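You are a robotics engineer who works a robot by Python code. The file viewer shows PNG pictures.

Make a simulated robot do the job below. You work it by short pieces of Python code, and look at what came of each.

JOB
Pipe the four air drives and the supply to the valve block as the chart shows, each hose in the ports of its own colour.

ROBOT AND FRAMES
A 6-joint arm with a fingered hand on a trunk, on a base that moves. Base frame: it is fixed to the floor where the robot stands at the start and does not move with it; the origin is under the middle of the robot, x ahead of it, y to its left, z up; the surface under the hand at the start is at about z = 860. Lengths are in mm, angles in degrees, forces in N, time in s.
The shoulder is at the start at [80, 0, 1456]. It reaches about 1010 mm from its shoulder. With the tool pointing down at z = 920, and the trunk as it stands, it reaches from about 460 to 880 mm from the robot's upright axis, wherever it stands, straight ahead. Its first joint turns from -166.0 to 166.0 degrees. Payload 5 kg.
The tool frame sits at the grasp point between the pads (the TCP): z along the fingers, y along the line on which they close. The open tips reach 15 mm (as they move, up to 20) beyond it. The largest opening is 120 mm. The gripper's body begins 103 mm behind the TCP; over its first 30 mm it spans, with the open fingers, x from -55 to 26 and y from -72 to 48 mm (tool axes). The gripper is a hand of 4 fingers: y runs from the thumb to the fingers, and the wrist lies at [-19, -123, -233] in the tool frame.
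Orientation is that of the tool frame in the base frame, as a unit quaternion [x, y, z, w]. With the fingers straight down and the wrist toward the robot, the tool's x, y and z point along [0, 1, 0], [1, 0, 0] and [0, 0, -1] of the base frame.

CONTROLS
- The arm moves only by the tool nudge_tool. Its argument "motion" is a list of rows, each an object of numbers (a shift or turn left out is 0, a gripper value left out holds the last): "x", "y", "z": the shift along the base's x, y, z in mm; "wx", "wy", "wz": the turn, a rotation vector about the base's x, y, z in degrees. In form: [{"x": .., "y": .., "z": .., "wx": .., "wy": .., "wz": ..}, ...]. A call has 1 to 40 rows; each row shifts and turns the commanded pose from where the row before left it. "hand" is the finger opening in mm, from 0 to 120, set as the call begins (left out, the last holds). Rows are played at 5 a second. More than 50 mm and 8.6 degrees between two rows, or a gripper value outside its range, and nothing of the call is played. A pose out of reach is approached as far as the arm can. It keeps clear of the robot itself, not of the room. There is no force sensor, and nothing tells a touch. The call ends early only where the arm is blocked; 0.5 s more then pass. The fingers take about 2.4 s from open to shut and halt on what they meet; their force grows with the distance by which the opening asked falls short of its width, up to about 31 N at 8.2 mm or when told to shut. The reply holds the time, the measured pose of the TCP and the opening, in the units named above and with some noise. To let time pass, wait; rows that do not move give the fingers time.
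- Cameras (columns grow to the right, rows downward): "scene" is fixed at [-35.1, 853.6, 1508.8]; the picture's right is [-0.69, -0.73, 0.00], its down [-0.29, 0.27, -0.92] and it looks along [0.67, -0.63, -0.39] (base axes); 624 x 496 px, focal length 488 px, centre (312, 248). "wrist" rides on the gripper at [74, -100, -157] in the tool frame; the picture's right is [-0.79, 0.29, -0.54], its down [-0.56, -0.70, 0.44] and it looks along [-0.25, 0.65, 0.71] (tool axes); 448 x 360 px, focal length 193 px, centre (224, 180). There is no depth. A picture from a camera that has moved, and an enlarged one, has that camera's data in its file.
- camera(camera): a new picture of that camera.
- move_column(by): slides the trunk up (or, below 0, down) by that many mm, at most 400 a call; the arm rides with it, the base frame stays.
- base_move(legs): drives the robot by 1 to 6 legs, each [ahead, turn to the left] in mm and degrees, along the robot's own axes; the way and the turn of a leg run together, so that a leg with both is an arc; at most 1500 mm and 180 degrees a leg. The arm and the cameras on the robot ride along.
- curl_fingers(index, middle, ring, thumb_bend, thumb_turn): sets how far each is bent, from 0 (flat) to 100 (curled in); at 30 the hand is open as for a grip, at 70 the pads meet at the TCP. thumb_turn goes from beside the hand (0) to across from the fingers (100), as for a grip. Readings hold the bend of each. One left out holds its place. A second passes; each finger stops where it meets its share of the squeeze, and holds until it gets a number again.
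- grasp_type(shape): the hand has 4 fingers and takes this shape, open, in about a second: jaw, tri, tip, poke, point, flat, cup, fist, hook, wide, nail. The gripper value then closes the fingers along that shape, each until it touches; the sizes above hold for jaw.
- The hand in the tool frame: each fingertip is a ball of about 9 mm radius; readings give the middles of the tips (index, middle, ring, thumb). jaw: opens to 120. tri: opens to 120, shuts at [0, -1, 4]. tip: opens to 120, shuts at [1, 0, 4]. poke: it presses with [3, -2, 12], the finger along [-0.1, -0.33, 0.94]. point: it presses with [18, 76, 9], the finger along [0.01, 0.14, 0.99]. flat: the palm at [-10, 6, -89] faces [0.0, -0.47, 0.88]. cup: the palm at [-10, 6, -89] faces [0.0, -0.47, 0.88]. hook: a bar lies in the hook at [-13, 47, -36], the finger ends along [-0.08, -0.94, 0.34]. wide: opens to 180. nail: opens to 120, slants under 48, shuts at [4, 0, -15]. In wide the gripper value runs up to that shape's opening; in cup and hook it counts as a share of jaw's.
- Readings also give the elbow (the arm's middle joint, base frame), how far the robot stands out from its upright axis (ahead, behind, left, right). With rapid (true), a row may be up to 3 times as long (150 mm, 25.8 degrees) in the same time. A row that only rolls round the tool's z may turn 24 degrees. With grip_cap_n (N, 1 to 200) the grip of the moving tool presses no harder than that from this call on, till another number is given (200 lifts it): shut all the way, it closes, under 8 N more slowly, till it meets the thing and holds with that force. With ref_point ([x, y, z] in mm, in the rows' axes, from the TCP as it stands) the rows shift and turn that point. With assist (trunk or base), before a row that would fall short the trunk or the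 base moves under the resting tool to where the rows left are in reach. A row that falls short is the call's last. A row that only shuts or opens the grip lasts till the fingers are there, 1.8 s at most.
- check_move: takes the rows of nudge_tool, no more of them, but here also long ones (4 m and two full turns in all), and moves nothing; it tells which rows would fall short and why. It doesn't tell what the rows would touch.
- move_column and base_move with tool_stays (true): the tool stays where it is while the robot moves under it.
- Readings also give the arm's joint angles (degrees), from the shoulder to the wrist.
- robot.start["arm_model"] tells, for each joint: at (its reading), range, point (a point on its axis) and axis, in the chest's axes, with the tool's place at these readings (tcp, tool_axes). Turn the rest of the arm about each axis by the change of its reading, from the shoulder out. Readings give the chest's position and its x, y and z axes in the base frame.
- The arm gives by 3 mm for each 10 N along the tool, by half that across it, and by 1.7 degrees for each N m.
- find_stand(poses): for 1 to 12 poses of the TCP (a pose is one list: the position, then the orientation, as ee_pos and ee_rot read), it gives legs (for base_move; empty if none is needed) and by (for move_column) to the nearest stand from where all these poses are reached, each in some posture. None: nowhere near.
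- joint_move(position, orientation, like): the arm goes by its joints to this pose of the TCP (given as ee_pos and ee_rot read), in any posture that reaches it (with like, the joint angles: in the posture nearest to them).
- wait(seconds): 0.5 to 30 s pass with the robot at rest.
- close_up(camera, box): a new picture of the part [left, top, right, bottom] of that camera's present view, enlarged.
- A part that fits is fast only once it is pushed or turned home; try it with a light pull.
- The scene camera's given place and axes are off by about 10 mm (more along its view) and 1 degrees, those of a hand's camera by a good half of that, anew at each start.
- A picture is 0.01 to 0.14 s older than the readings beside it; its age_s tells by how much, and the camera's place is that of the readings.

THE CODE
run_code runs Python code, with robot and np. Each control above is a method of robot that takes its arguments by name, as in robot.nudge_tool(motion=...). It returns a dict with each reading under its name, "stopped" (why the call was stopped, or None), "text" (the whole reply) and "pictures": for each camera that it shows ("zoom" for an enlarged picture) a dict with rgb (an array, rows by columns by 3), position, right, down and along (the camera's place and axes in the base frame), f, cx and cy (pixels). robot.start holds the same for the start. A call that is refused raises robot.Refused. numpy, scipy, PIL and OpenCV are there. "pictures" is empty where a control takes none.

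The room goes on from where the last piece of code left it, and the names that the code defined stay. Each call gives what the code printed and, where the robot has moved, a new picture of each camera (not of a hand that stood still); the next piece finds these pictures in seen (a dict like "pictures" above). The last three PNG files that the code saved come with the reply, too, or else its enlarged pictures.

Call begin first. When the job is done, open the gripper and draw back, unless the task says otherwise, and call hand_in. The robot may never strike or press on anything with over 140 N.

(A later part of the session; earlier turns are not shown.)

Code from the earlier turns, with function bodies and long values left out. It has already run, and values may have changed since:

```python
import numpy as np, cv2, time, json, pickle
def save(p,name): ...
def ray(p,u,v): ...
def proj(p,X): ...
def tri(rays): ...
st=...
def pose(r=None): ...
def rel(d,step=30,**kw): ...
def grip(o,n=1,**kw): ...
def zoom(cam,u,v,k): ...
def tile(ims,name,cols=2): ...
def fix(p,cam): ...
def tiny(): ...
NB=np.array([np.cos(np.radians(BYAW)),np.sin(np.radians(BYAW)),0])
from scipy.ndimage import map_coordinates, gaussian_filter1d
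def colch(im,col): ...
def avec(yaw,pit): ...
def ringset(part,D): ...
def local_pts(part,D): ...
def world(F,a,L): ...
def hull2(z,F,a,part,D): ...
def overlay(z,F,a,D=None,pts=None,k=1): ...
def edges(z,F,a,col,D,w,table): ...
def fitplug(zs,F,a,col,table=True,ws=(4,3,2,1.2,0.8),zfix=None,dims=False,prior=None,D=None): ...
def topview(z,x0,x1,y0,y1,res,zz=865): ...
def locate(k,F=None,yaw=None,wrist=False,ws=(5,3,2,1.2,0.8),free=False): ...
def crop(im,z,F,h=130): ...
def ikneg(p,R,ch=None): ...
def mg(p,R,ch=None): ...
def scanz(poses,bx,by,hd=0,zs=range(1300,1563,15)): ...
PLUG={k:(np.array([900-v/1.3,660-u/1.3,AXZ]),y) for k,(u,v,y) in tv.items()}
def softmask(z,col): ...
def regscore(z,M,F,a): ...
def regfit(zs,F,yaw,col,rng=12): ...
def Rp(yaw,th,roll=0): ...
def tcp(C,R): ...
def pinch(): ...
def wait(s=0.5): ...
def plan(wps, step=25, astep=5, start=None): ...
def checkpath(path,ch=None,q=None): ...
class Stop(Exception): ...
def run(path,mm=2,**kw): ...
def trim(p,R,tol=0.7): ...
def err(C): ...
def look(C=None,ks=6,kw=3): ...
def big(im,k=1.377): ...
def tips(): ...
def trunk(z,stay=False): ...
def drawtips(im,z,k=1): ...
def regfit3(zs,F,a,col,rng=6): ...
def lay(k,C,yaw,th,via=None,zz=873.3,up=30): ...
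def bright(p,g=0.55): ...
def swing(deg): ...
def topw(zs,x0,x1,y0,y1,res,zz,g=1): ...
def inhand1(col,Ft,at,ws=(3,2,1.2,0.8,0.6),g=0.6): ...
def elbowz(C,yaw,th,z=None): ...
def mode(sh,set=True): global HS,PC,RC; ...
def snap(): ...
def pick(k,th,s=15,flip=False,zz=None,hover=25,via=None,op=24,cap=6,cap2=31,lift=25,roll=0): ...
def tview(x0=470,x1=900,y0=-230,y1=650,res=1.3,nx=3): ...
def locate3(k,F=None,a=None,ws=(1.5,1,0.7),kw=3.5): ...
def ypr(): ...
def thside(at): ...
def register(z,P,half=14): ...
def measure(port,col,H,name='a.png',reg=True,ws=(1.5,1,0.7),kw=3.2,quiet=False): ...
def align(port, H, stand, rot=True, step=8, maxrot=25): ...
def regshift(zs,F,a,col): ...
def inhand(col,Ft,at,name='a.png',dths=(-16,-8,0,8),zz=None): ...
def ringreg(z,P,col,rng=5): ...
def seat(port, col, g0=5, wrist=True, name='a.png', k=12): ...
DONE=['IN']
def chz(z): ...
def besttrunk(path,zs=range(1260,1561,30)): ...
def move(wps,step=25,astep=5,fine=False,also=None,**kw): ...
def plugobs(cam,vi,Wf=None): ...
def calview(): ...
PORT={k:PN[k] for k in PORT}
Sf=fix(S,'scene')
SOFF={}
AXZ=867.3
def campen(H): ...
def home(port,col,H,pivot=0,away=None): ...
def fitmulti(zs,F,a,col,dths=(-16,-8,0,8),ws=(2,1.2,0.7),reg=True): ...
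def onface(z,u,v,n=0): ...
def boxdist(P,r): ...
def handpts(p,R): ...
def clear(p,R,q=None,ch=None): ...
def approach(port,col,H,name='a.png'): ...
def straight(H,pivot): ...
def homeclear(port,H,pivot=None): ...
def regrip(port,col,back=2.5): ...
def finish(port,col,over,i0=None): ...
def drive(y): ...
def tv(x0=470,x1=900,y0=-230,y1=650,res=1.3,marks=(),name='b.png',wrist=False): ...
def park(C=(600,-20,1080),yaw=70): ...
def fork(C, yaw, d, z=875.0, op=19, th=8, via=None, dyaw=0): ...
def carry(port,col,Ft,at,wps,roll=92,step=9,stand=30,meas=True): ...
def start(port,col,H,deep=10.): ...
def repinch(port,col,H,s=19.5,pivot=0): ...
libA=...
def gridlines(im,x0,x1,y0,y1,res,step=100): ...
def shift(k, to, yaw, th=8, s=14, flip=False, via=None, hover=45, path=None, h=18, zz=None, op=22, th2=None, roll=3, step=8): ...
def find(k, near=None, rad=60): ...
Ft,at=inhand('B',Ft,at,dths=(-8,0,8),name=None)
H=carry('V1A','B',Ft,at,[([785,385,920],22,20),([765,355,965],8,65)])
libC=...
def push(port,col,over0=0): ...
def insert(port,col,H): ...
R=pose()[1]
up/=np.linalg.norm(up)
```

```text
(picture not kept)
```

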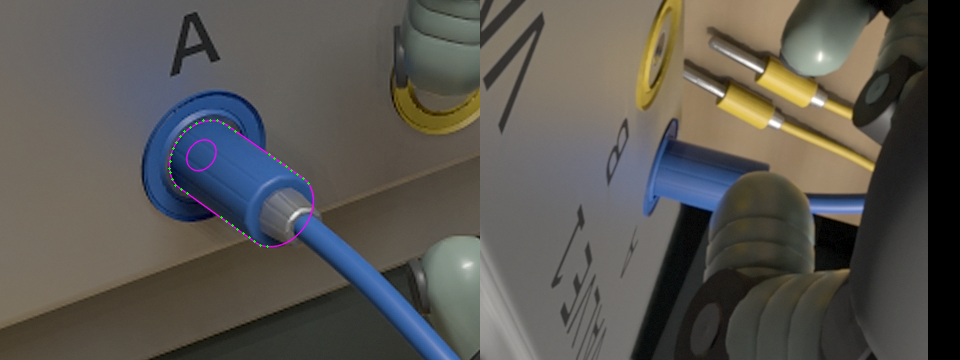

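```python
tiny()
DONE.append('V1A')
libC=libC.replace("""        over=cum-(g0-g)
        if g<-0.55 or over>14: break
        d=min(g+0.9+max(7.5-over,2),12);rel(NB*d,step=2);cum+=d;wait();g=seat(port,col,max(g-d+5,1),name=None,wrist=False)
    over=cum-(g0-g);print('over %.1f'%over)
    if g>-0.55:""","""        over=cum-(g0-g)
        if g<-0.55 or over>14 or (g<0.1 and gp-g<0.25 and over>9): break
        gp=g;d=min(g+0.9+max(7.5-over,2),12,15.5-over);rel(NB*d,step=2);cum+=d;wait();g=seat(port,col,max(g-d+5,1),name=None,wrist=False)
    over=cum-(g0-g);print('over %.1f'%over)
    if g>0.1:""").replace("    g=g0=st.g;cum=over0","    g=g0=st.g;cum=over0;gp=99")
libC+=r'''
def finish(port,col,over,i0=None):
    g1=seat(port,col,1,name=None,wrist=False)
    rel(-NB*(over+2.5),step=2);wait();g=seat(port,col,1,name=None,wrist=False)
    if g>g1+0.7: seat(port,col,max(g,1));raise Stop('came out on the light pull')
    rel(NB*2);grip(30,3)
    R=pose()[1];up=R.apply([0,0,-1]);up-=NB*(up@NB);up/=np.linalg.norm(up)
    rel(-NB*6+up*25,step=5);rel(-NB*30+up*20+[0,0,25],step=10);wait();g=seat(port,col,1,name=None,wrist=False);save(st.ims[0][60:300,80:400],'a.png')
    if g<-0.35: DONE.append(port);print('DONE',DONE)
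    else: raise Stop('check the seat')
def away(C=(620,150,1050)):
    p=pinch();e=ypr();move([([p[0]-40,p[1]-20,max(p[2]+50,1070)],e[0],e[1],e[2]),([(p[0]+C[0])/2-20,(p[1]+C[1])/2,max(p[2]+30,1080)],35,35,40),(C,70,35,0)],step=35,astep=7)
'''
exec(libC);open('libC.py','w').write(libC)
rel([-25,-10,25]);away();tv(y0=50,y1=650,res=1.4)
```

```text
at 850 s; pictures: scene, wrist, t.png, b.png
```

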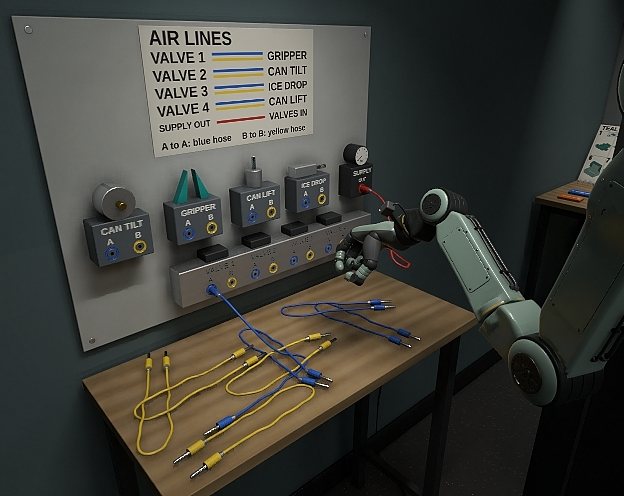

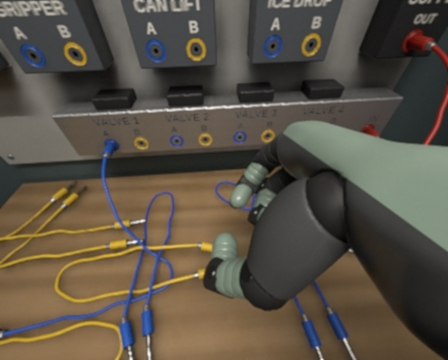

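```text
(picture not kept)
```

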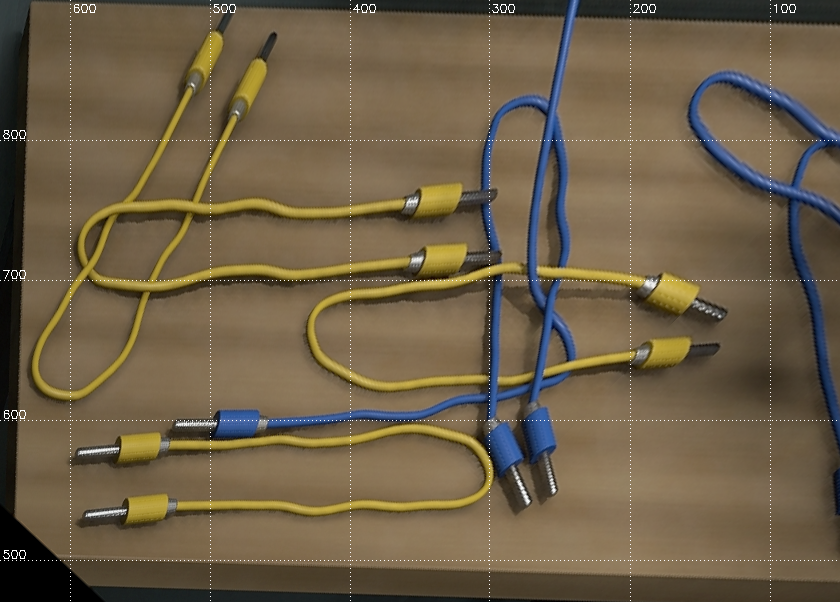

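```python
tiny()
drive(280)
PLUG['Y3b']=(np.array([714,318,AXZ]),-87);PLUG['Y3a']=(np.array([757,322,AXZ]),-85)
find('Y3b',rad=12);find('Y3a',rad=12)
mode('tip');F,y=PLUG['Y3b'];C=F-14*avec(y,0);C[2]=872
print(checkpath(plan([([660,400,1000],95,0),(C+[0,0,45],y+180,-20,6),(C,y+180,-20,6),([675,410,900],50,-10,6),([640,475,895],-5,10,3)])))
shift('Y3b',[640,478],172,th=-20,s=15,flip=True,via=[([660,400,1000],95,0)],h=24,zz=870.5,op=20,roll=6,th2=10,path=[(690,365,-110),(665,420,-145)])
park((620,230,1050));find('Y3b');tv(y0=200,y1=650,res=1.4,marks=['Y3b'])
```

```text
base [83.4, 222.1, 1472.3] 88.4 None
Y3b [711.4 325.  867.3] [-86.5  -0.5] {'n': [89], 'N': [90], 'med': [0.09], 'reg': 0.8}
Y3a [753.9 328.3 867.3] [-84.9  -0. ] {'n': [87], 'N': [87], 'med': [0.07], 'reg': 0.81}
{'m': 7.5, 'j': 6.3, 'cz': 2, 'cx': 80, 'q': array([  58.2,   32.9,   59.6,  -35.1, -107.5,  126. ])}
pick err [2.4 0.8 3.8] open 2.4 idx [2.0, 13.1, 6.6] thumb [-0.8, -13.3, 3.7]
open 0.0 idx [2.0, 13.1, 6.6] thumb [0.2, -13.0, 4.3]
Traceback (most recent call last):
  File "code95", line 8, in <module>
    shift('Y3b',[640,478],172,th=-20,s=15,flip=True,via=[([660,400,1000],95,0)],h=24,zz=870.5,op=20,roll=6,th2=10,path=[(690,365,-110),(665,420,-145)])
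    ~~~~~^^^^^^^^^^^^^^^^^^^^^^^^^^^^^^^^^^^^^^^^^^^^^^^^^^^^^^^^^^^^^^^^^^^^^^^^^^^^^^^^^^^^^^^^^^^^^^^^^^^^^^^^^^^^^^^^^^^^^^^^^^^^^^^^^^^^^^^^^^^^^^
Stop: pinch lost
at 870 s; pictures: scene, wrist, t.png
```

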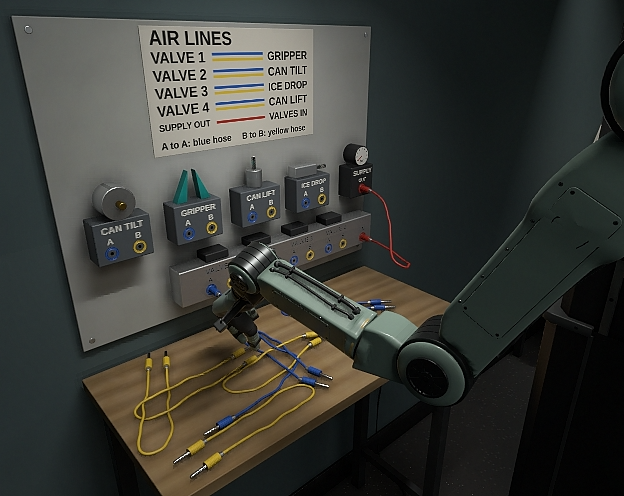

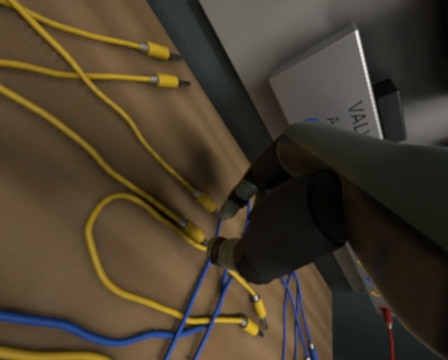

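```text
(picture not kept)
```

```python
tiny()
libC+=r'''
def held():
    t=st.r['fingertips'];return t[0][1]-t[3][1]>21
'''
libC=libC.replace("if st.r['opening']<2.5: grip(22,1)","if not held(): grip(22,1)").replace("if st.r['opening']<2.5: raise","if not held(): raise").replace("if st.r['opening']<2: raise","if not held(): raise")
exec(libC);open('libC.py','w').write(libC)
libA=libA.replace("if st.r['opening']<2: raise","if not held(): raise");open('libA.py','w').write(libA);exec(libA[libA.index('def measure('):libA.index('def align(')])
move([([670,390,990],95,0)]);park((620,200,1050));drive(290)
F,a,ims=find('Y3b',rad=12);find('Y3a',rad=12);tv(y0=200,y1=500,x0=600,x1=820,res=2)
```

```text
base [85.0, 272.4, 1470.4] 88.5 None
Y3b [713.3 324.9 867.3] [-87.1  -0.2] {'n': [86], 'N': [88], 'med': [0.06], 'reg': 0.8}
Y3a [755.2 328.1 867.3] [-83.8  -0.2] {'n': [77], 'N': [77], 'med': [0.1], 'reg': 0.83}
at 877 s; pictures: scene, wrist, t.png, b.png
```

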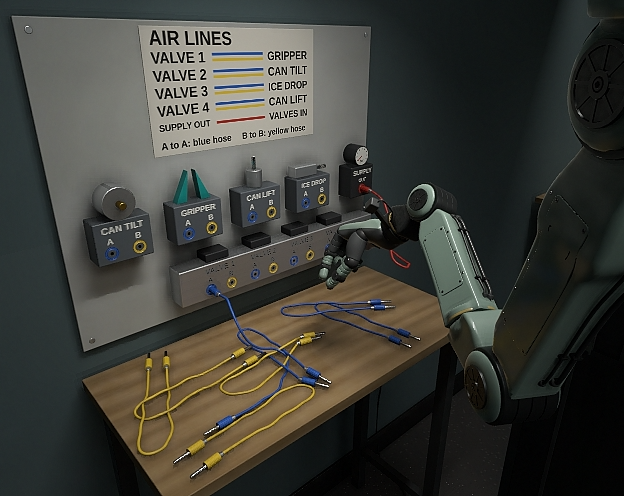

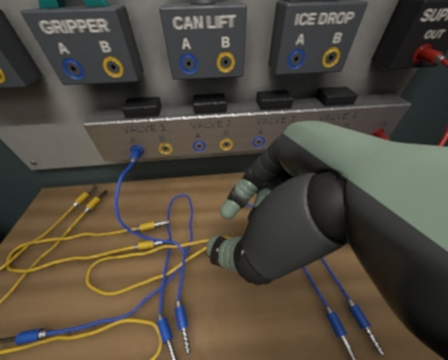

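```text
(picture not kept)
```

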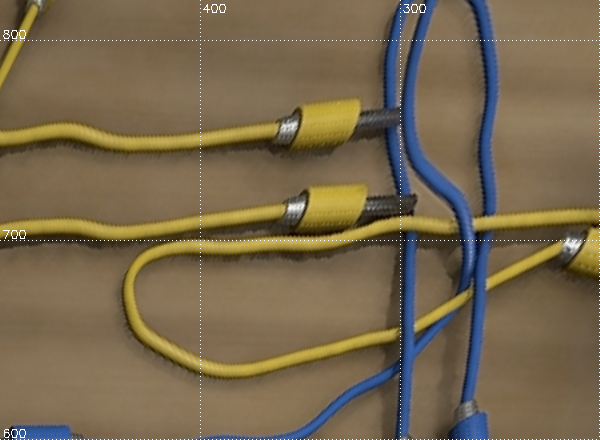

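```python
tiny()
Wf=fix(robot.camera(camera='wrist')['pictures']['wrist'],'wrist')
zs=fix(zoom('scene',275,345,3.6),'scene');zw=fix(zoom('wrist',165,235,2.4),'wrist')
tile([bright(zs,0.8),big(bright(zw,0.8))],'a.png')
def curve3(zw,pw,zs,ps):
    ps=np.array(ps,float);t=np.linspace(0,len(ps)-1,200);Q=np.c_[np.interp(t,range(len(ps)),ps[:,0]),np.interp(t,range(len(ps)),ps[:,1])]
    for w in pw:
        b=min((tri([ray(zw,*w),ray(zs,*q)]) for q in Q),key=lambda o:o[1][0]);print(b[0],round(b[1][0],1),end=' | ')
curve3(Wf,[(126,172),(119,188),(116,210),(122,227),(140,236),(160,241),(175,244)],Sf,[(220,293),(230,305),(237,322),(242,338),(255,347),(272,351),(283,358)])
```

```text
[782.8 347.  993.1] 0.2 | [752.1 353.4 987.5] 0.1 | [724.3 359.3 967.4] 0.0 | [711.5 358.7 936.9] 0.1 | [706.6 337.4 910.6] 0.1 | [704.5 308.6 887.8] 0.2 | [704.  284.9 870.6] 0.1 |
at 877 s; pictures: t.png, a.png
```

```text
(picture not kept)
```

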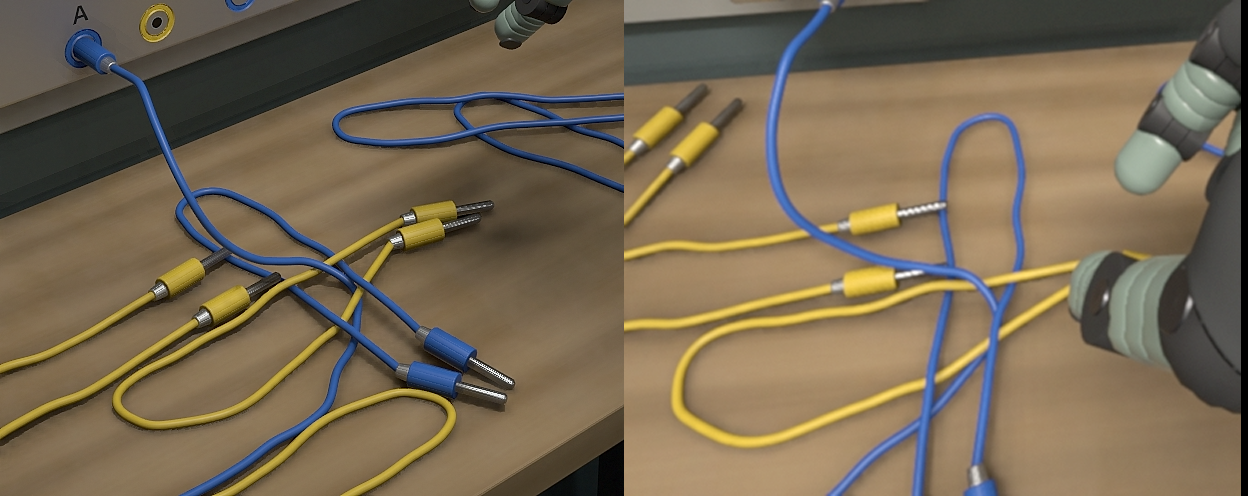

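```python
tiny()
find('Y1a',rad=12);find('Y1b',rad=12);find('B1b',near=(597,470),rad=30);tv(y0=230,y1=650,x0=480,x1=780,res=1.7,marks=['Y1b'])
```

```text
Y1a [575.8 568.7 867.3] [95.4 -0.3] {'n': [109], 'N': [109], 'med': [0.08], 'reg': 0.82}
Y1b [532.  563.4 867.3] [96.3 -0.4] {'n': [106], 'N': [106], 'med': [0.08], 'reg': 0.85}
B1b [593.7 499.2 867.3] [90.8 -0.4] {'n': [102], 'N': [102], 'med': [0.11], 'reg': 0.8}
at 877 s; pictures: t.png, b.png
```

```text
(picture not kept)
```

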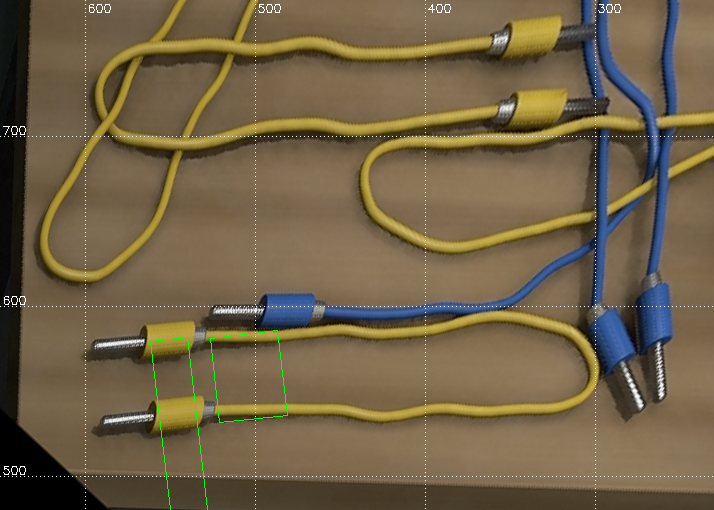

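```python
tiny()
shift('Y1a',[598,558],88,via=[([560,480,970],92,12)],h=16)
move([([530,500,950],95,28)]);mode('nail')
F,a,ims=locate('Y1b',wrist=True,rng=4)
park((560,250,1060),80);find('Y1a',rad=18);find('Y1b',rad=12);tv(y0=330,y1=650,x0=480,x1=720,res=1.5,marks=['Y1b'])
```

```text
pick err [-0.   0.9  1.3] open 5.9 idx [2.3, 12.0, 6.0] thumb [0.0, -18.2, 4.2]
open 7.2 idx [1.7, 12.3, 5.0] thumb [-0.6, -15.5, 4.4]
open 7.2 idx [1.7, 12.3, 5.0] thumb [-0.6, -15.5, 4.4]
Y1b [533.1 563.5 866.3] [95.2 -0.9] {'n': [109, 84], 'N': [109, 92], 'med': [0.06, 0.08], 'reg': 0.77}
Y1a [600.3 571.4 867.3] [86.6 -0.3] {'n': [106], 'N': [106], 'med': [0.08], 'reg': 0.68}
Y1b [532.1 563.9 867.3] [95.6 -0.4] {'n': [108], 'N': [108], 'med': [0.08], 'reg': 0.84}
at 903 s; pictures: scene, wrist, t.png, b.png
```

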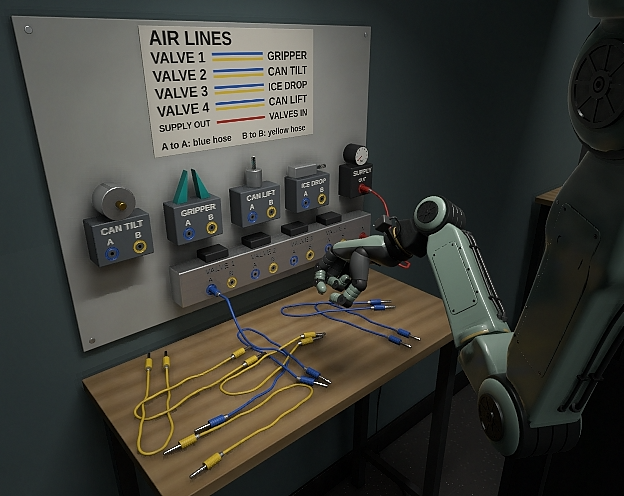

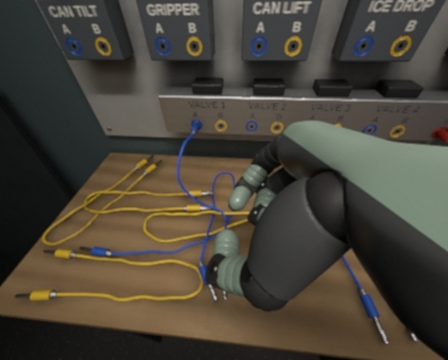

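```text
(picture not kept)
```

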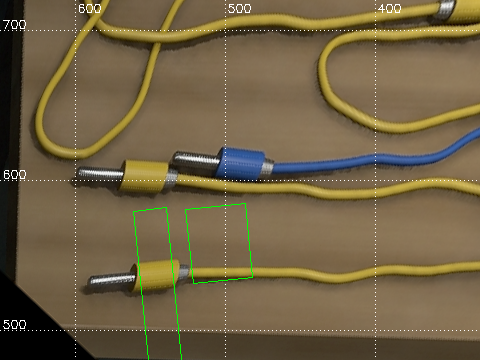

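```python
tiny()
drive(170)
Ft,at=pick('Y1b',30,s=17,via=[([530,500,950],95,30)],lift=25)
Ft,at=inhand('Y',Ft,at,dths=(-8,0,8),name=None)
H=carry('V1B','Y',Ft,at,[([560,490,950],85,15),([610,400,1025],55,55),([680,305,1035],20,85),([740,285,1005],3,92)])
```

```text
base [82.2, 169.1, 1471.4] 88.5 None
pick err [-1.1 -0.9  1.9] open 10.4 idx [6.3, 12.7, -14.5] thumb [2.9, -18.6, -17.9]
open 6.5 idx [5.0, 10.3, -15.2] thumb [2.6, -15.8, -17.4]
F [534.3 564.3 890.6] dir [94.  -4.6] th/side [34.4 -1.5] grip s -17.6 off [-2.   2.5  3.1] [68, 68] [72, 71]
open 6.2 idx [6.2, 10.9, -13.5] thumb [3.9, -15.0, -17.1]
V1B tip(n,l,z) [-27.5  -3.2   0.1] dir [-9.3  0.5] th/side [25.3 -3.9] s -18.9 off [-1.7  1.2  3.9] d [-0.5  0.3 -0. ] hole True True [31, 73] [39, 77]
at 930 s; pictures: scene, wrist, t.png, a.png
```

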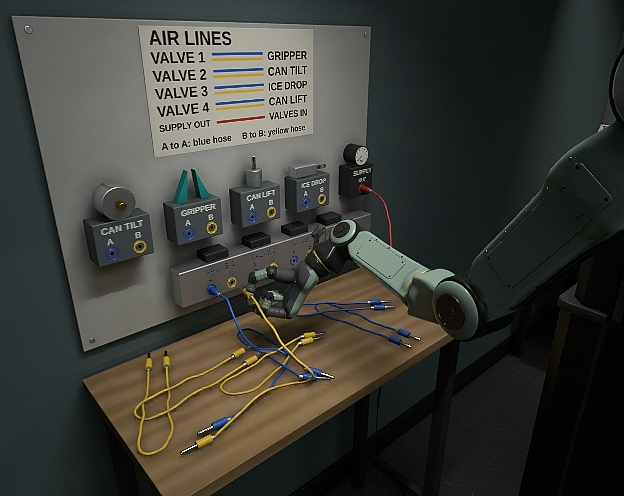

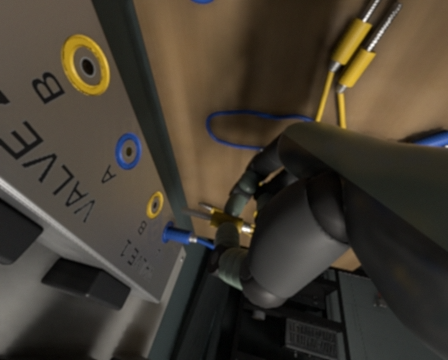

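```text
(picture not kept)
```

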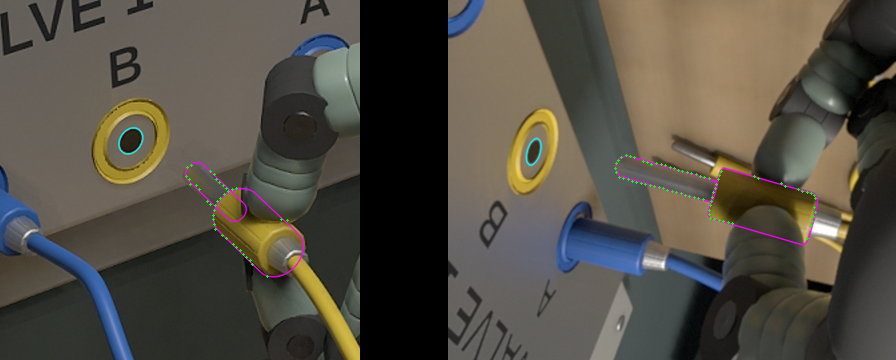

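```python
tiny()
insert('V1B','Y',H)
```

```text
V1B tip(n,l,z) [-12.8   0.9  -1.6] dir [ 1.6 -2.1] th/side [26.7 -1.8] s -17.8 off [-1.6 -0.3  3.2] d [ 0.4 -0.4 -0.7] hole True True [47, 68] [54, 82]
V1B tip(n,l,z) [-3.5  0.3  0.4] dir [0.2 0.1] th/side [27.1 -2. ] s -17.9 off [-2.1  0.8  4.3] d [-0.2 -0.2 -0.7] hole True True [50, 65] [53, 77]
camera beyond face at home: 2 clearance (camera, fingers) as is, pivot 0/6/12 [(11.4, 7.4), (11.4, 7.4), (25.1, 7.3), (37.9, 7.3)]
V1B gap 21.1 (region 22.5) lat 0.1 -0.1 dir [1.8 1.8] [45] pinch n -38.6 op 6.3
V1B gap 11.5 (region 13.0) lat 0.2 -0.1 dir [2.5 3.4] [33] pinch n -27.6 op 6.2
V1B gap 11.2 (region 12.5) lat 0.1 -0.1 dir [2.5 3.8] [32] pinch n -28.6 op 6.2
over 5.2
clearance at home: camera 11 fingers 7
V1B gap 5.6 (region 6.5) lat 0.0 -0.0 dir [-0.3  0.6] [26] pinch n -20.8 op 6.3
V1B gap 0.3 (region 1.0) lat 0.2 -0.2 dir [-0.2  0.4] [20] pinch n -15.5 op 6.3
V1B gap -0.5 (region 0.0) lat 0.1 -0.1 dir [-0.2  0.8] [17] pinch n -14.3 op 6.5
V1B gap -0.4 (region 0.0) lat 0.1 -0.1 dir [-0.1  1. ] [20] pinch n -12.4 op 6.7
over 15.1
V1B gap -0.5 (region 0.0) lat 0.1 -0.1 dir [-0.3  0.8] [18] pinch n -12.4 op 6.7
V1B gap 0.7 (region 1.0) lat 0.2 -0.2 dir [-0.1  0.1] [23] pinch n -16.9 op 4.5
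V1B gap 0.7 (region 1.0) lat 0.2 -0.2 dir [-0.2 -0.1] [23] pinch n -16.9 op 4.5
Traceback (most recent call last):
  File "code101", line 3, in <module>
    insert('V1B','Y',H)
    ~~~~~~^^^^^^^^^^^^^
Stop: came out on the light pull
at 947 s; pictures: scene, wrist, t.png, a.png
```

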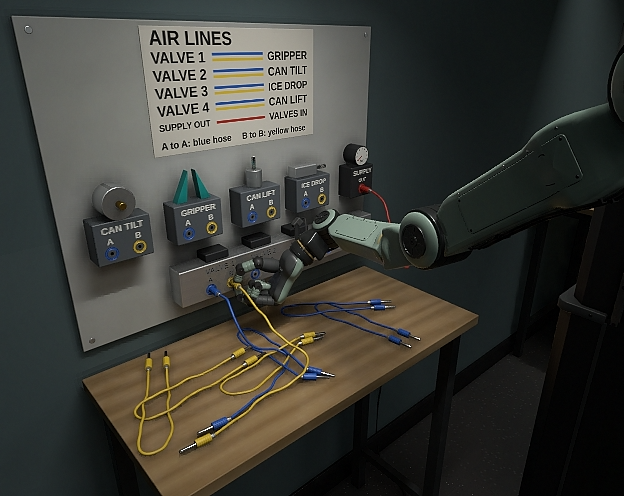

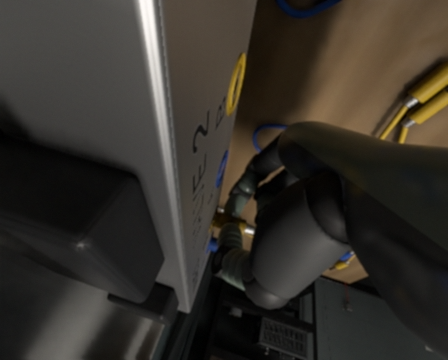

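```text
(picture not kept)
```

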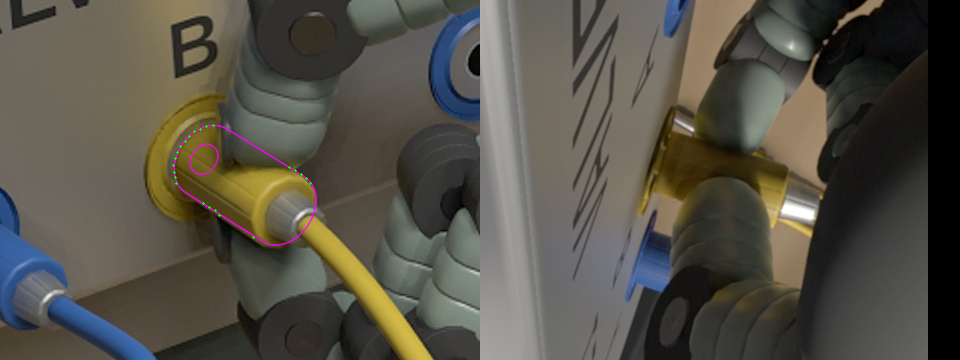

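```python
tiny()
libC+=r'''
def finish(port,col,over,i0=None):
    g1=st.g
    rel(-NB*6.5,step=3);grip(0,3,grip_cap_n=5);rel(-NB*float(np.clip(over-6.5,0,4)+3.5),step=2);wait();g=seat(port,col,1,name=None,wrist=False)
    if g>g1+0.7: seat(port,col,max(g,1));raise Stop('came out on the light pull')
    grip(30,3,grip_cap_n=31)
    R=pose()[1];up=R.apply([0,0,-1]);up-=NB*(up@NB);up/=np.linalg.norm(up)
    rel(-NB*6+up*25,step=5);rel(-NB*30+up*20+[0,0,25],step=10);wait();g=seat(port,col,1,name=None,wrist=False);save(st.ims[0][60:300,80:400],'a.png')
    if g<-0.3: DONE.append(port);print('DONE',DONE)
    else: raise Stop('check the seat')
def again(port,col,s=20.5):
    grip(23,3);wait();g=seat(port,col,2,name=None,wrist=False)
    rel(NB*((PORT[port]-pinch())@NB-g-s),step=2);wait();grip(0,3,grip_cap_n=8);grip(0,2,grip_cap_n=31);wait();st.g=g;push(port,col)
'''
libC=libC.replace("    finish(port,col,over-1.5,None)","    st.g=g;finish(port,col,over-1.5,None)").replace("(g<0.1 and gp-g<0.25 and over>9)","(g<-0.3 and over>10) or (g<0.1 and gp-g<0.25 and over>9)")
exec(libC);open('libC.py','w').write(libC)
rel(NB*4);again('V1B','Y')
```

```text
V1B gap 0.7 (region 1.0) lat 0.2 -0.2 dir [0.1 0.4] [32] pinch n -16.8 op 23.4
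clearance at home: camera 12 fingers 10
V1B gap -1.2 (region -1.0) lat 0.1 -0.1 dir [-0.4  0.2] [23] pinch n -17.2 op 4.6
over 7.2
V1B gap -1.6 (region -1.5) lat -0.2 0.2 dir [ 0.1 -0.1] [25] pinch n -19.1 op 4.7
V1B gap -1.5 (region -1.5) lat -0.0 0.1 dir [-0.2  0.2] [35] pinch n -57.2 op 29.7
DONE ['IN', 'SO', 'V1A', 'V1B']
at 965 s; pictures: scene, wrist, t.png, a.png
```

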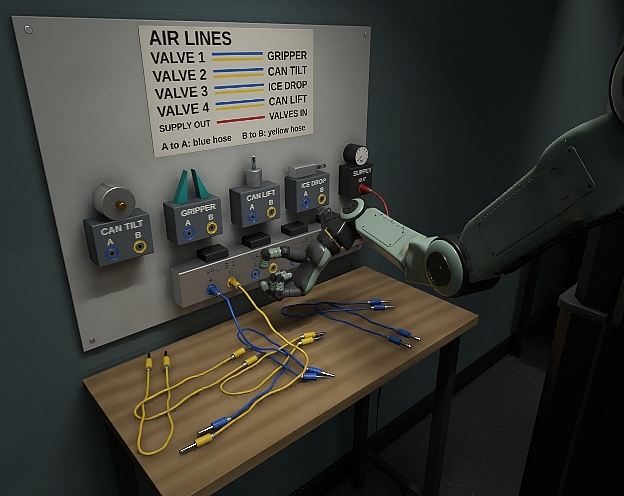

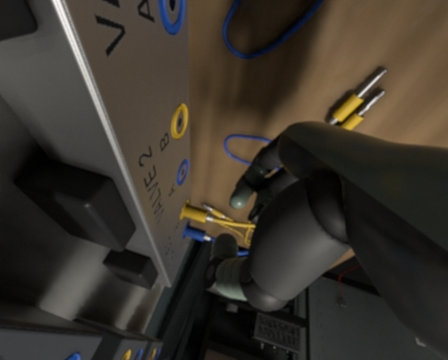

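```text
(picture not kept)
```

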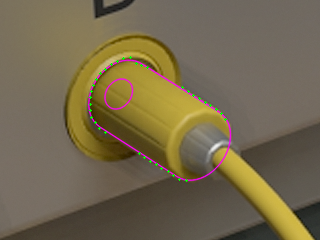

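```python
tiny()
libC+=r'''
def pcol(port): return 'R' if port in('IN','SO') else ('B' if port[-1]=='A' else 'Y')
def ferrule(port):
    # place of the steel ferrule along the port's axis, from its two colour edges (colour bias cancels)
    P=PORT[port];z=fix(zoom('scene',*proj(Sf,P-NB*28),12),'scene');z['position']=z['position']+SOFF.get(port,np.zeros(3))
    v=z['position']-(P-NB*32);v/=np.linalg.norm(v);cot=(-v@NB)/np.sqrt(1-(v@NB)**2);e1=np.cross(NB,v);e1/=np.linalg.norm(e1)
    s=np.arange(10,48,0.05);c=colch(cv2.GaussianBlur(z['rgb'],(0,0),0.8),pcol(port))
    pr=np.mean([map_coordinates(c,(proj(z,P-s[:,None]*NB+e1*o)-0.5).T[::-1],order=1) for o in (-0.6,0,0.6)],0)
    g=gaussian_filter1d(pr,6,order=1);a0=28-5.6*cot;b0=36.5-2.5*cot
    m=np.abs(s-a0)<4.5;sa=s[m][np.argmin(g[m])];m=(s>sa+4)&(s<sa+(b0-a0)+3);sb=s[m][np.argmax(g[m])]
    st.fim=z['rgb'][128:368,172:452]
    return round(sa+5.6*cot,2),round(sb+2.5*cot,2),round((sa+5.6*cot+sb+2.5*cot)/2-32.25,2)
'''
exec(libC);open('libC.py','w').write(libC)
away((620,100,1080));ims=[]
for p_ in DONE: print(p_,ferrule(p_));ims.append(st.fim)
tile(ims,'a.png',4)
```

```text
trunk 1560 margin 16.1
IN (np.float64(24.61), np.float64(36.05), np.float64(-1.92))
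SO (np.float64(28.3), np.float64(35.98), np.float64(-0.11))
V1A (np.float64(28.29), np.float64(35.7), np.float64(-0.26))
V1B (np.float64(28.18), np.float64(34.64), np.float64(-0.84))
at 973 s; pictures: scene, wrist, t.png, a.png
```

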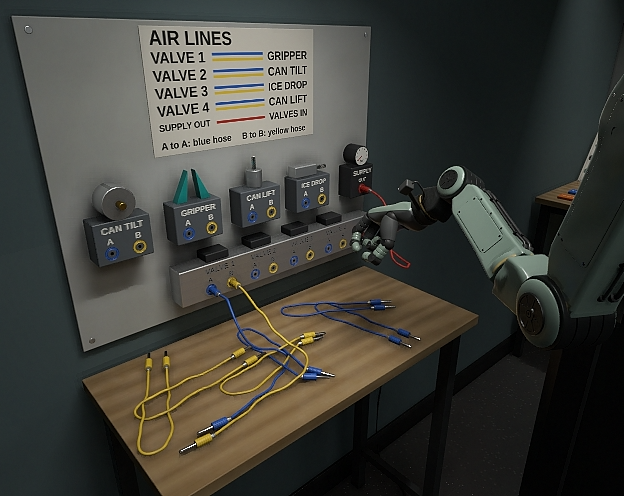

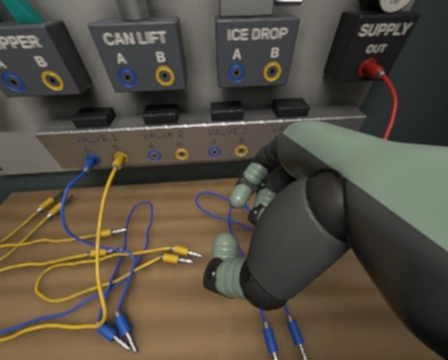

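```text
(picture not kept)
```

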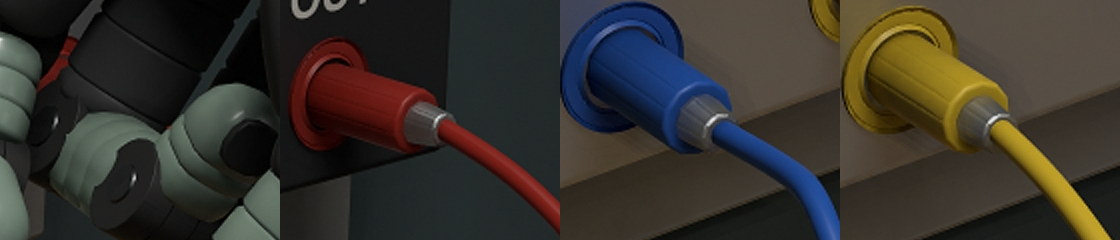

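```python
tiny()
libC+=r'''
HOME={'R':-1.0,'B':-0.55,'Y':-1.45}
def push(port,col,over0=0,tries=2):
    g=g0=st.g;cum=over0;gp=99;hm=HOME[col]
    P,r=handpts(pose()[0]+NB*(g+1),pose()[1]);d=boxdist(P,r);print('clearance at home: camera %.0f fingers %.0f'%(d[-4:].min(),d[:-4].min()))
    if d[-4:].min()<2: rel(-NB*over0);raise Stop('camera too near')
    for i in range(7):
        over=cum-(g0-g)
        if g<hm+0.35 or over>11.5: break
        gp=g;d=min(g-hm+max(8-over,2),12,13.5-over+max(g-hm,0)*0.3);rel(NB*d,step=2);cum+=d;wait();g=seat(port,col,max(g-d+5,1),name=None,wrist=False)
    over=cum-(g0-g);print('over %.1f'%over);st.g=g
    if g>=hm+0.35 and not(tries==0 and g<hm+0.7):
        rel(-NB*7.5,step=3);wait()
        if tries==0 or g>12.5: seat(port,col,max(g,1));raise Stop('not home')
        return again(port,col,tries=tries-1 if g>hm+0.8 else 0)
    finish(port,col,over-1.5)
def again(port,col,s=20.5,tries=1):
    grip(23,3);wait();g=seat(port,col,max(st.g,1),name=None,wrist=False)
    rel(NB*((PORT[port]-pinch())@NB-g-s),step=2);wait();grip(0,3,grip_cap_n=8);grip(0,2,grip_cap_n=31);wait();st.g=g+(0.5 if g<HOME[col]+0.35 else 0);push(port,col,0,tries)
'''
libC=libC.replace("    if g<-0.3: DONE.append(port);print('DONE',DONE)","    print('ferrule',[float(v) for v in ferrule(port)])\n    if g<HOME[col]+0.45: DONE.append(port);print('DONE',DONE)")
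libC=libC.replace("    print(port,'gap","    if 1: print(port,'gap")
libA=libA.replace("""    print(port,'gap %.1f (region %.1f) lat %.1f %.1f dir'%(-e@NB,g,e@LB,e[2]),np.round(np.array(ang(a))-[BYAW,0],1),info['n'],'pinch n %.1f'%((pinch()-P)@NB),'op',st.r['opening'])""","""    print('gap %.1f n%d pn %.1f;'%(-e@NB,info['n'][0],(pinch()-P)@NB),end=' ')""")
open('libA.py','w').write(libA);exec(libA[libA.index('def seat('):libA.index('def chz(')])
exec(libC);open('libC.py','w').write(libC)
tv(y0=-30,y1=450,res=1.5)
```

```text
at 973 s; pictures: t.png, b.png
```

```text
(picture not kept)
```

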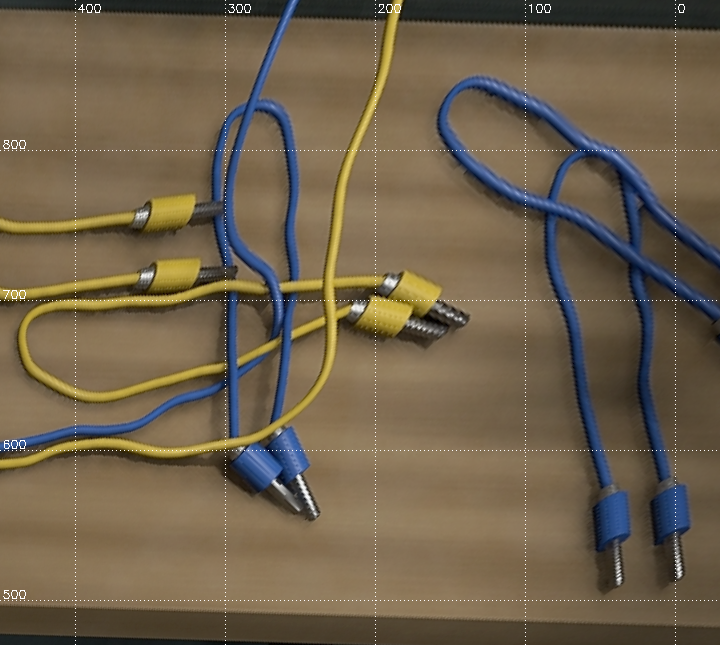

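```python
tiny()
find('Y1a',rad=24)
shift('Y1a',[552,556],95,via=[([570,400,1020],85,15)],h=16)
move([([548,505,950],95,30)]);mode('nail')
F,a,ims=locate('Y1a',wrist=True);tile(ims,'b.png')
Ft,at=pick('Y1a',30,s=18,lift=25)
Ft,at=inhand('Y',Ft,at,dths=(-8,0,8),name=None)
H=carry('GB','Y',Ft,at,[([570,515,945],82,12),([625,440,1040],50,45),([700,370,1110],20,65)],roll=68)
```

```text
Y1a [584.6 550.3 867.3] [84.2 -0.6] {'n': [104], 'N': [105], 'med': [0.1], 'reg': 0.7}
pick err [-0.7  1.   5.6] open 14.2 idx [2.5, 19.8, 4.3] thumb [0.9, -7.6, 2.5]
open 0.2 idx [4.1, 11.6, 5.9] thumb [-0.4, -6.0, 4.5]
Traceback (most recent call last):
  File "code105", line 4, in <module>
    shift('Y1a',[552,556],95,via=[([570,400,1020],85,15)],h=16)
    ~~~~~^^^^^^^^^^^^^^^^^^^^^^^^^^^^^^^^^^^^^^^^^^^^^^^^^^^^^^
Stop: pinch lost
at 990 s; pictures: scene, wrist, t.png
```

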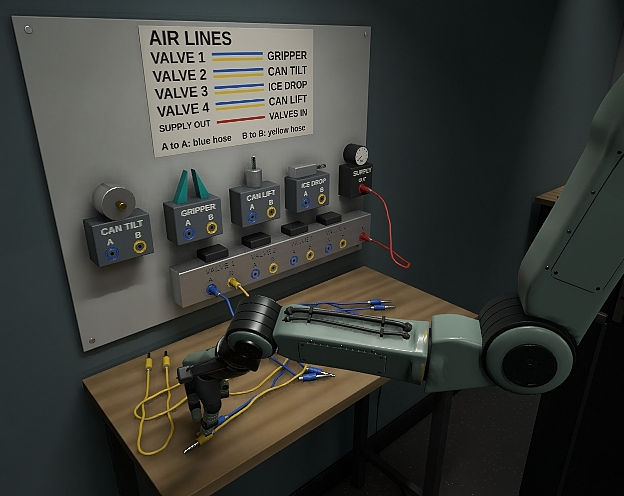

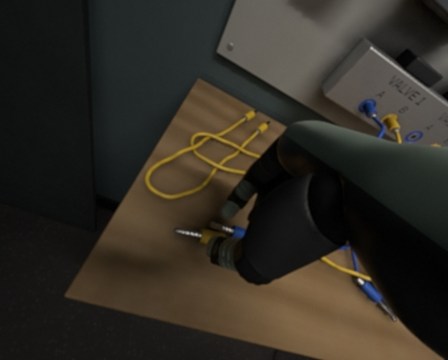

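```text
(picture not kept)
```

```python
tiny()
park((560,250,1060),80);find('Y1a',rad=18);find('B1b',near=(610,490),rad=24);tv(y0=400,y1=650,x0=490,x1=720,res=1.6,marks=['Y1a'])
```

```text
Y1a [584.7 546.1 867.3] [96.2 -0.3] {'n': [107], 'N': [107], 'med': [0.1], 'reg': 0.81}
B1b [603.  507.9 867.3] [97.1  0.4] {'n': [67], 'N': [70], 'med': [0.12], 'reg': 0.69}
at 994 s; pictures: scene, wrist, t.png, b.png
```

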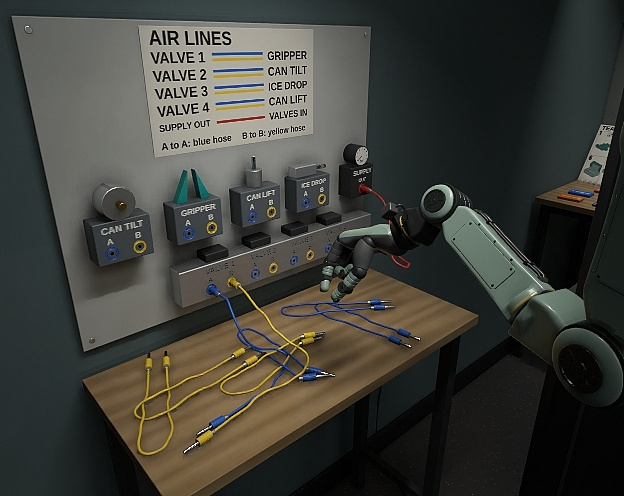

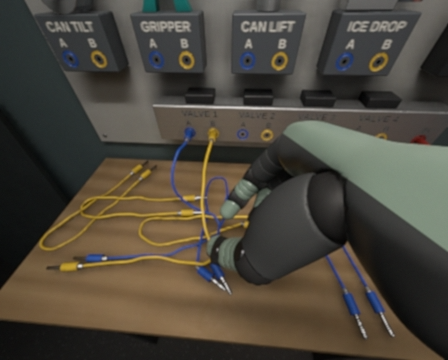

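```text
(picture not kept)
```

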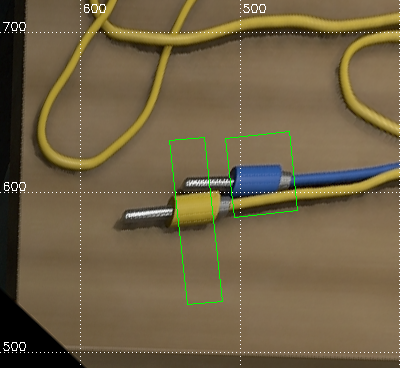

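```python
tiny()
libC+=r'''
def dragpin(k,d,dyaw=0,s=-12,th=8,via=None,flip=False,op=16,up=1.5,path=None):
    mode('tip');F,y=PLUG[k];C=F-s*avec(y,0);C[2]=871.;yy=y-180 if flip else y;grip(op,2)
    move((via or [])+[(C+[0,0,42],yy,th,3)]);move([(C+[0,0,14],yy,th,3)],step=9)
    e=C-pinch();rel([e[0],e[1],0]);rel([0,0,e[2]],step=4);wait();print('drag err',pinch()-C,end=' ')
    grip(0,3,grip_cap_n=7);tips();p=pinch()
    move([(p+[q[0],q[1],up],yy+q[2],th,3) for q in (path or [])]+[(p+[d[0],d[1],up],yy+dyaw,th,3)],step=6,astep=3);tips();grip(20,3);rel([0,0,35],step=8);wait()
    PLUG[k]=(np.array([C[0]+d[0],C[1]+d[1],AXZ])+s*avec(y+dyaw,0),y+dyaw)
'''
exec(libC);open('libC.py','w').write(libC)
dragpin('Y1a',[-40,10],3,via=[([560,420,1020],90,15)])
move([([545,500,950],97,30)]);mode('nail')
F,a,ims=find('Y1a',rad=18);F,a,ims=locate('Y1a',wrist=True,rng=4);tile(ims,'b.png')
```

```text
drag err [0.3 1.6 0.3] open 0.4 idx [2.3, 5.7, 4.2] thumb [0.7, -6.9, 2.7]
open 0.0 idx [4.4, 5.3, 3.9] thumb [0.4, -6.1, 2.4]
Y1a [557.8 543.7 867.4] [117.6  -0.4] {'n': [98], 'N': [98], 'med': [0.11], 'reg': 0.87}
Y1a [557.7 543.6 867.4] [117.6  -0.4] {'n': [98, 107], 'N': [98, 107], 'med': [0.13, 0.1], 'reg': 0.82}
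at 1015 s; pictures: scene, wrist, t.png, b.png
```

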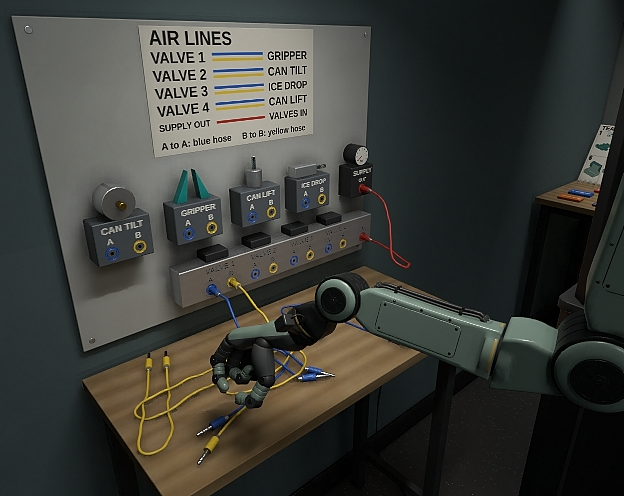

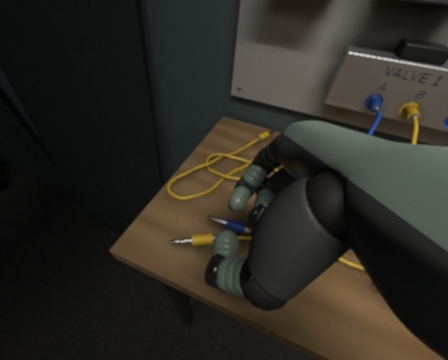

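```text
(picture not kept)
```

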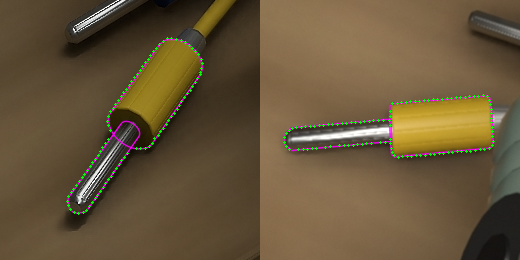

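```python
tiny()
park((560,300,1040),90);F,a,ims=find('B1b',rad=18)
shift('B1b',[652,492],82,s=12,via=[([585,430,990],100,12)],h=18,zz=871,op=20,roll=7)
park((560,280,1050),80);find('Y1a',rad=18);find('B1b',rad=24);tv(y0=400,y1=650,x0=490,x1=720,res=1.4,marks=['Y1a','B1b'])
```

```text
B1b [601.7 508.8 867.3] [91.8 -0.3] {'n': [102], 'N': [102], 'med': [0.09], 'reg': 0.8}
pick err [ 0.3 -0.4  2.2] open 5.2 idx [3.4, 7.3, 5.3] thumb [1.4, -20.0, 4.0]
open 4.5 idx [3.4, 7.9, 5.0] thumb [-0.2, -18.1, 4.7]
open 4.5 idx [3.4, 7.9, 5.0] thumb [-0.2, -18.1, 4.7]
Traceback (most recent call last):
  File "code108", line 5, in <module>
    park((560,280,1050),80);find('Y1a',rad=18);find('B1b',rad=24);tv(y0=400,y1=650,x0=490,x1=720,res=1.4,marks=['Y1a','B1b'])
                            ~~~~^^^^^^^^^^^^^^
Stop: no barrel near
at 1043 s; pictures: scene, wrist, t.png
```

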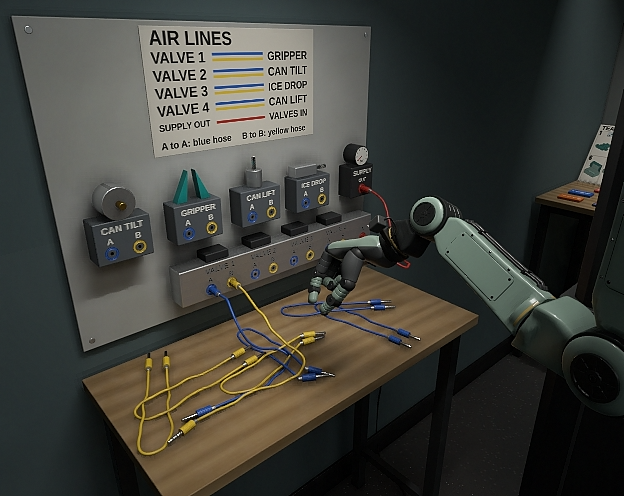

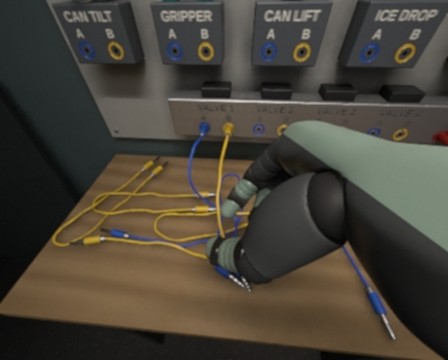

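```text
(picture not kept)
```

```python
tiny()
find('Y1a',near=(622,535),rad=24);find('B1b',rad=24);tv(y0=330,y1=650,x0=490,x1=720,res=1.6,marks=['Y1a'])
```

```text
Y1a [626.  554.7 867.3] [102.7  -0.4] {'n': [105], 'N': [105], 'med': [0.11], 'reg': 0.86}
B1b [647.2 510.7 867.3] [79.6  0.1] {'n': [79], 'N': [79], 'med': [0.09], 'reg': 0.66}
at 1043 s; pictures: t.png, b.png
```

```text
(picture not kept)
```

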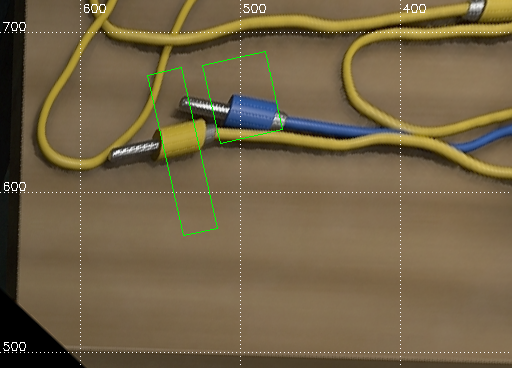

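```python
tiny()
libC+=r'''
def capdrag(k,d,dyaw=0,s=14,th=8,via=None,flip=False,path=None,press=2.0):
    mode('tip');F,y=PLUG[k];C=F-s*avec(y,0);C[2]=F[2]+11.8-press;yy=y-180 if flip else y;grip(6,2,grip_cap_n=31)
    move((via or [])+[(C+[0,0,36],yy,th,0)]);move([(C+[0,0,10],yy,th,0)],step=9)
    e=C-pinch();rel([e[0],e[1],0]);rel([0,0,e[2]],step=3);wait();print('drag err',pinch()-C,end=' ');tips();p=pinch()
    move([(p+[q[0],q[1],0],yy+q[2],th,0) for q in (path or [])]+[(p+[d[0],d[1],0],yy+dyaw,th,0)],step=6,astep=3);grip(14,1);rel([0,0,35],step=8);wait()
    PLUG[k]=(np.array([C[0]+d[0],C[1]+d[1],AXZ])+s*avec(y+dyaw,0),y+dyaw)
'''
exec(libC);open('libC.py','w').write(libC)
capdrag('Y1a',[-80,0],-3,s=15,via=[([600,440,1000],100,12)])
park((560,280,1050),80);find('Y1a',rad=30);find('B1b',rad=24);tv(y0=400,y1=650,x0=490,x1=720,res=1.3,marks=['Y1a','B1b'])
```

```text
drag err [-0.8 -0.6 -0.2] open 3.4 idx [1.8, 12.1, 4.8] thumb [0.0, -14.2, 3.6]
Y1a [551.1 547.7 867.4] [119.1  -0.4] {'n': [98], 'N': [98], 'med': [0.1], 'reg': 0.86}
Traceback (most recent call last):
  File "code110", line 13, in <module>
    park((560,280,1050),80);find('Y1a',rad=30);find('B1b',rad=24);tv(y0=400,y1=650,x0=490,x1=720,res=1.3,marks=['Y1a','B1b'])
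                                               ~~~~^^^^^^^^^^^^^^
Stop: no barrel near
at 1062 s; pictures: scene, wrist, t.png
```

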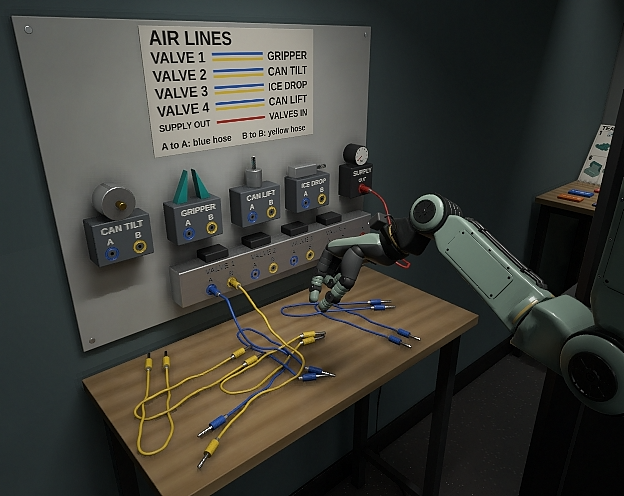

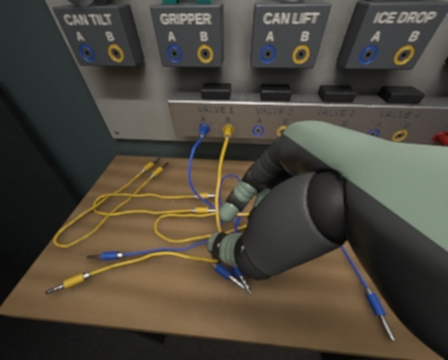

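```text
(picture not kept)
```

```python
tiny()
find('B1b',near=(605,495),rad=24);tv(y0=330,y1=650,x0=490,x1=720,res=1.4,marks=['Y1a'])
```

```text
B1b [601.1 508.7 867.3] [96.9 -0.2] {'n': [101], 'N': [102], 'med': [0.07], 'reg': 0.81}
at 1062 s; pictures: t.png, b.png
```

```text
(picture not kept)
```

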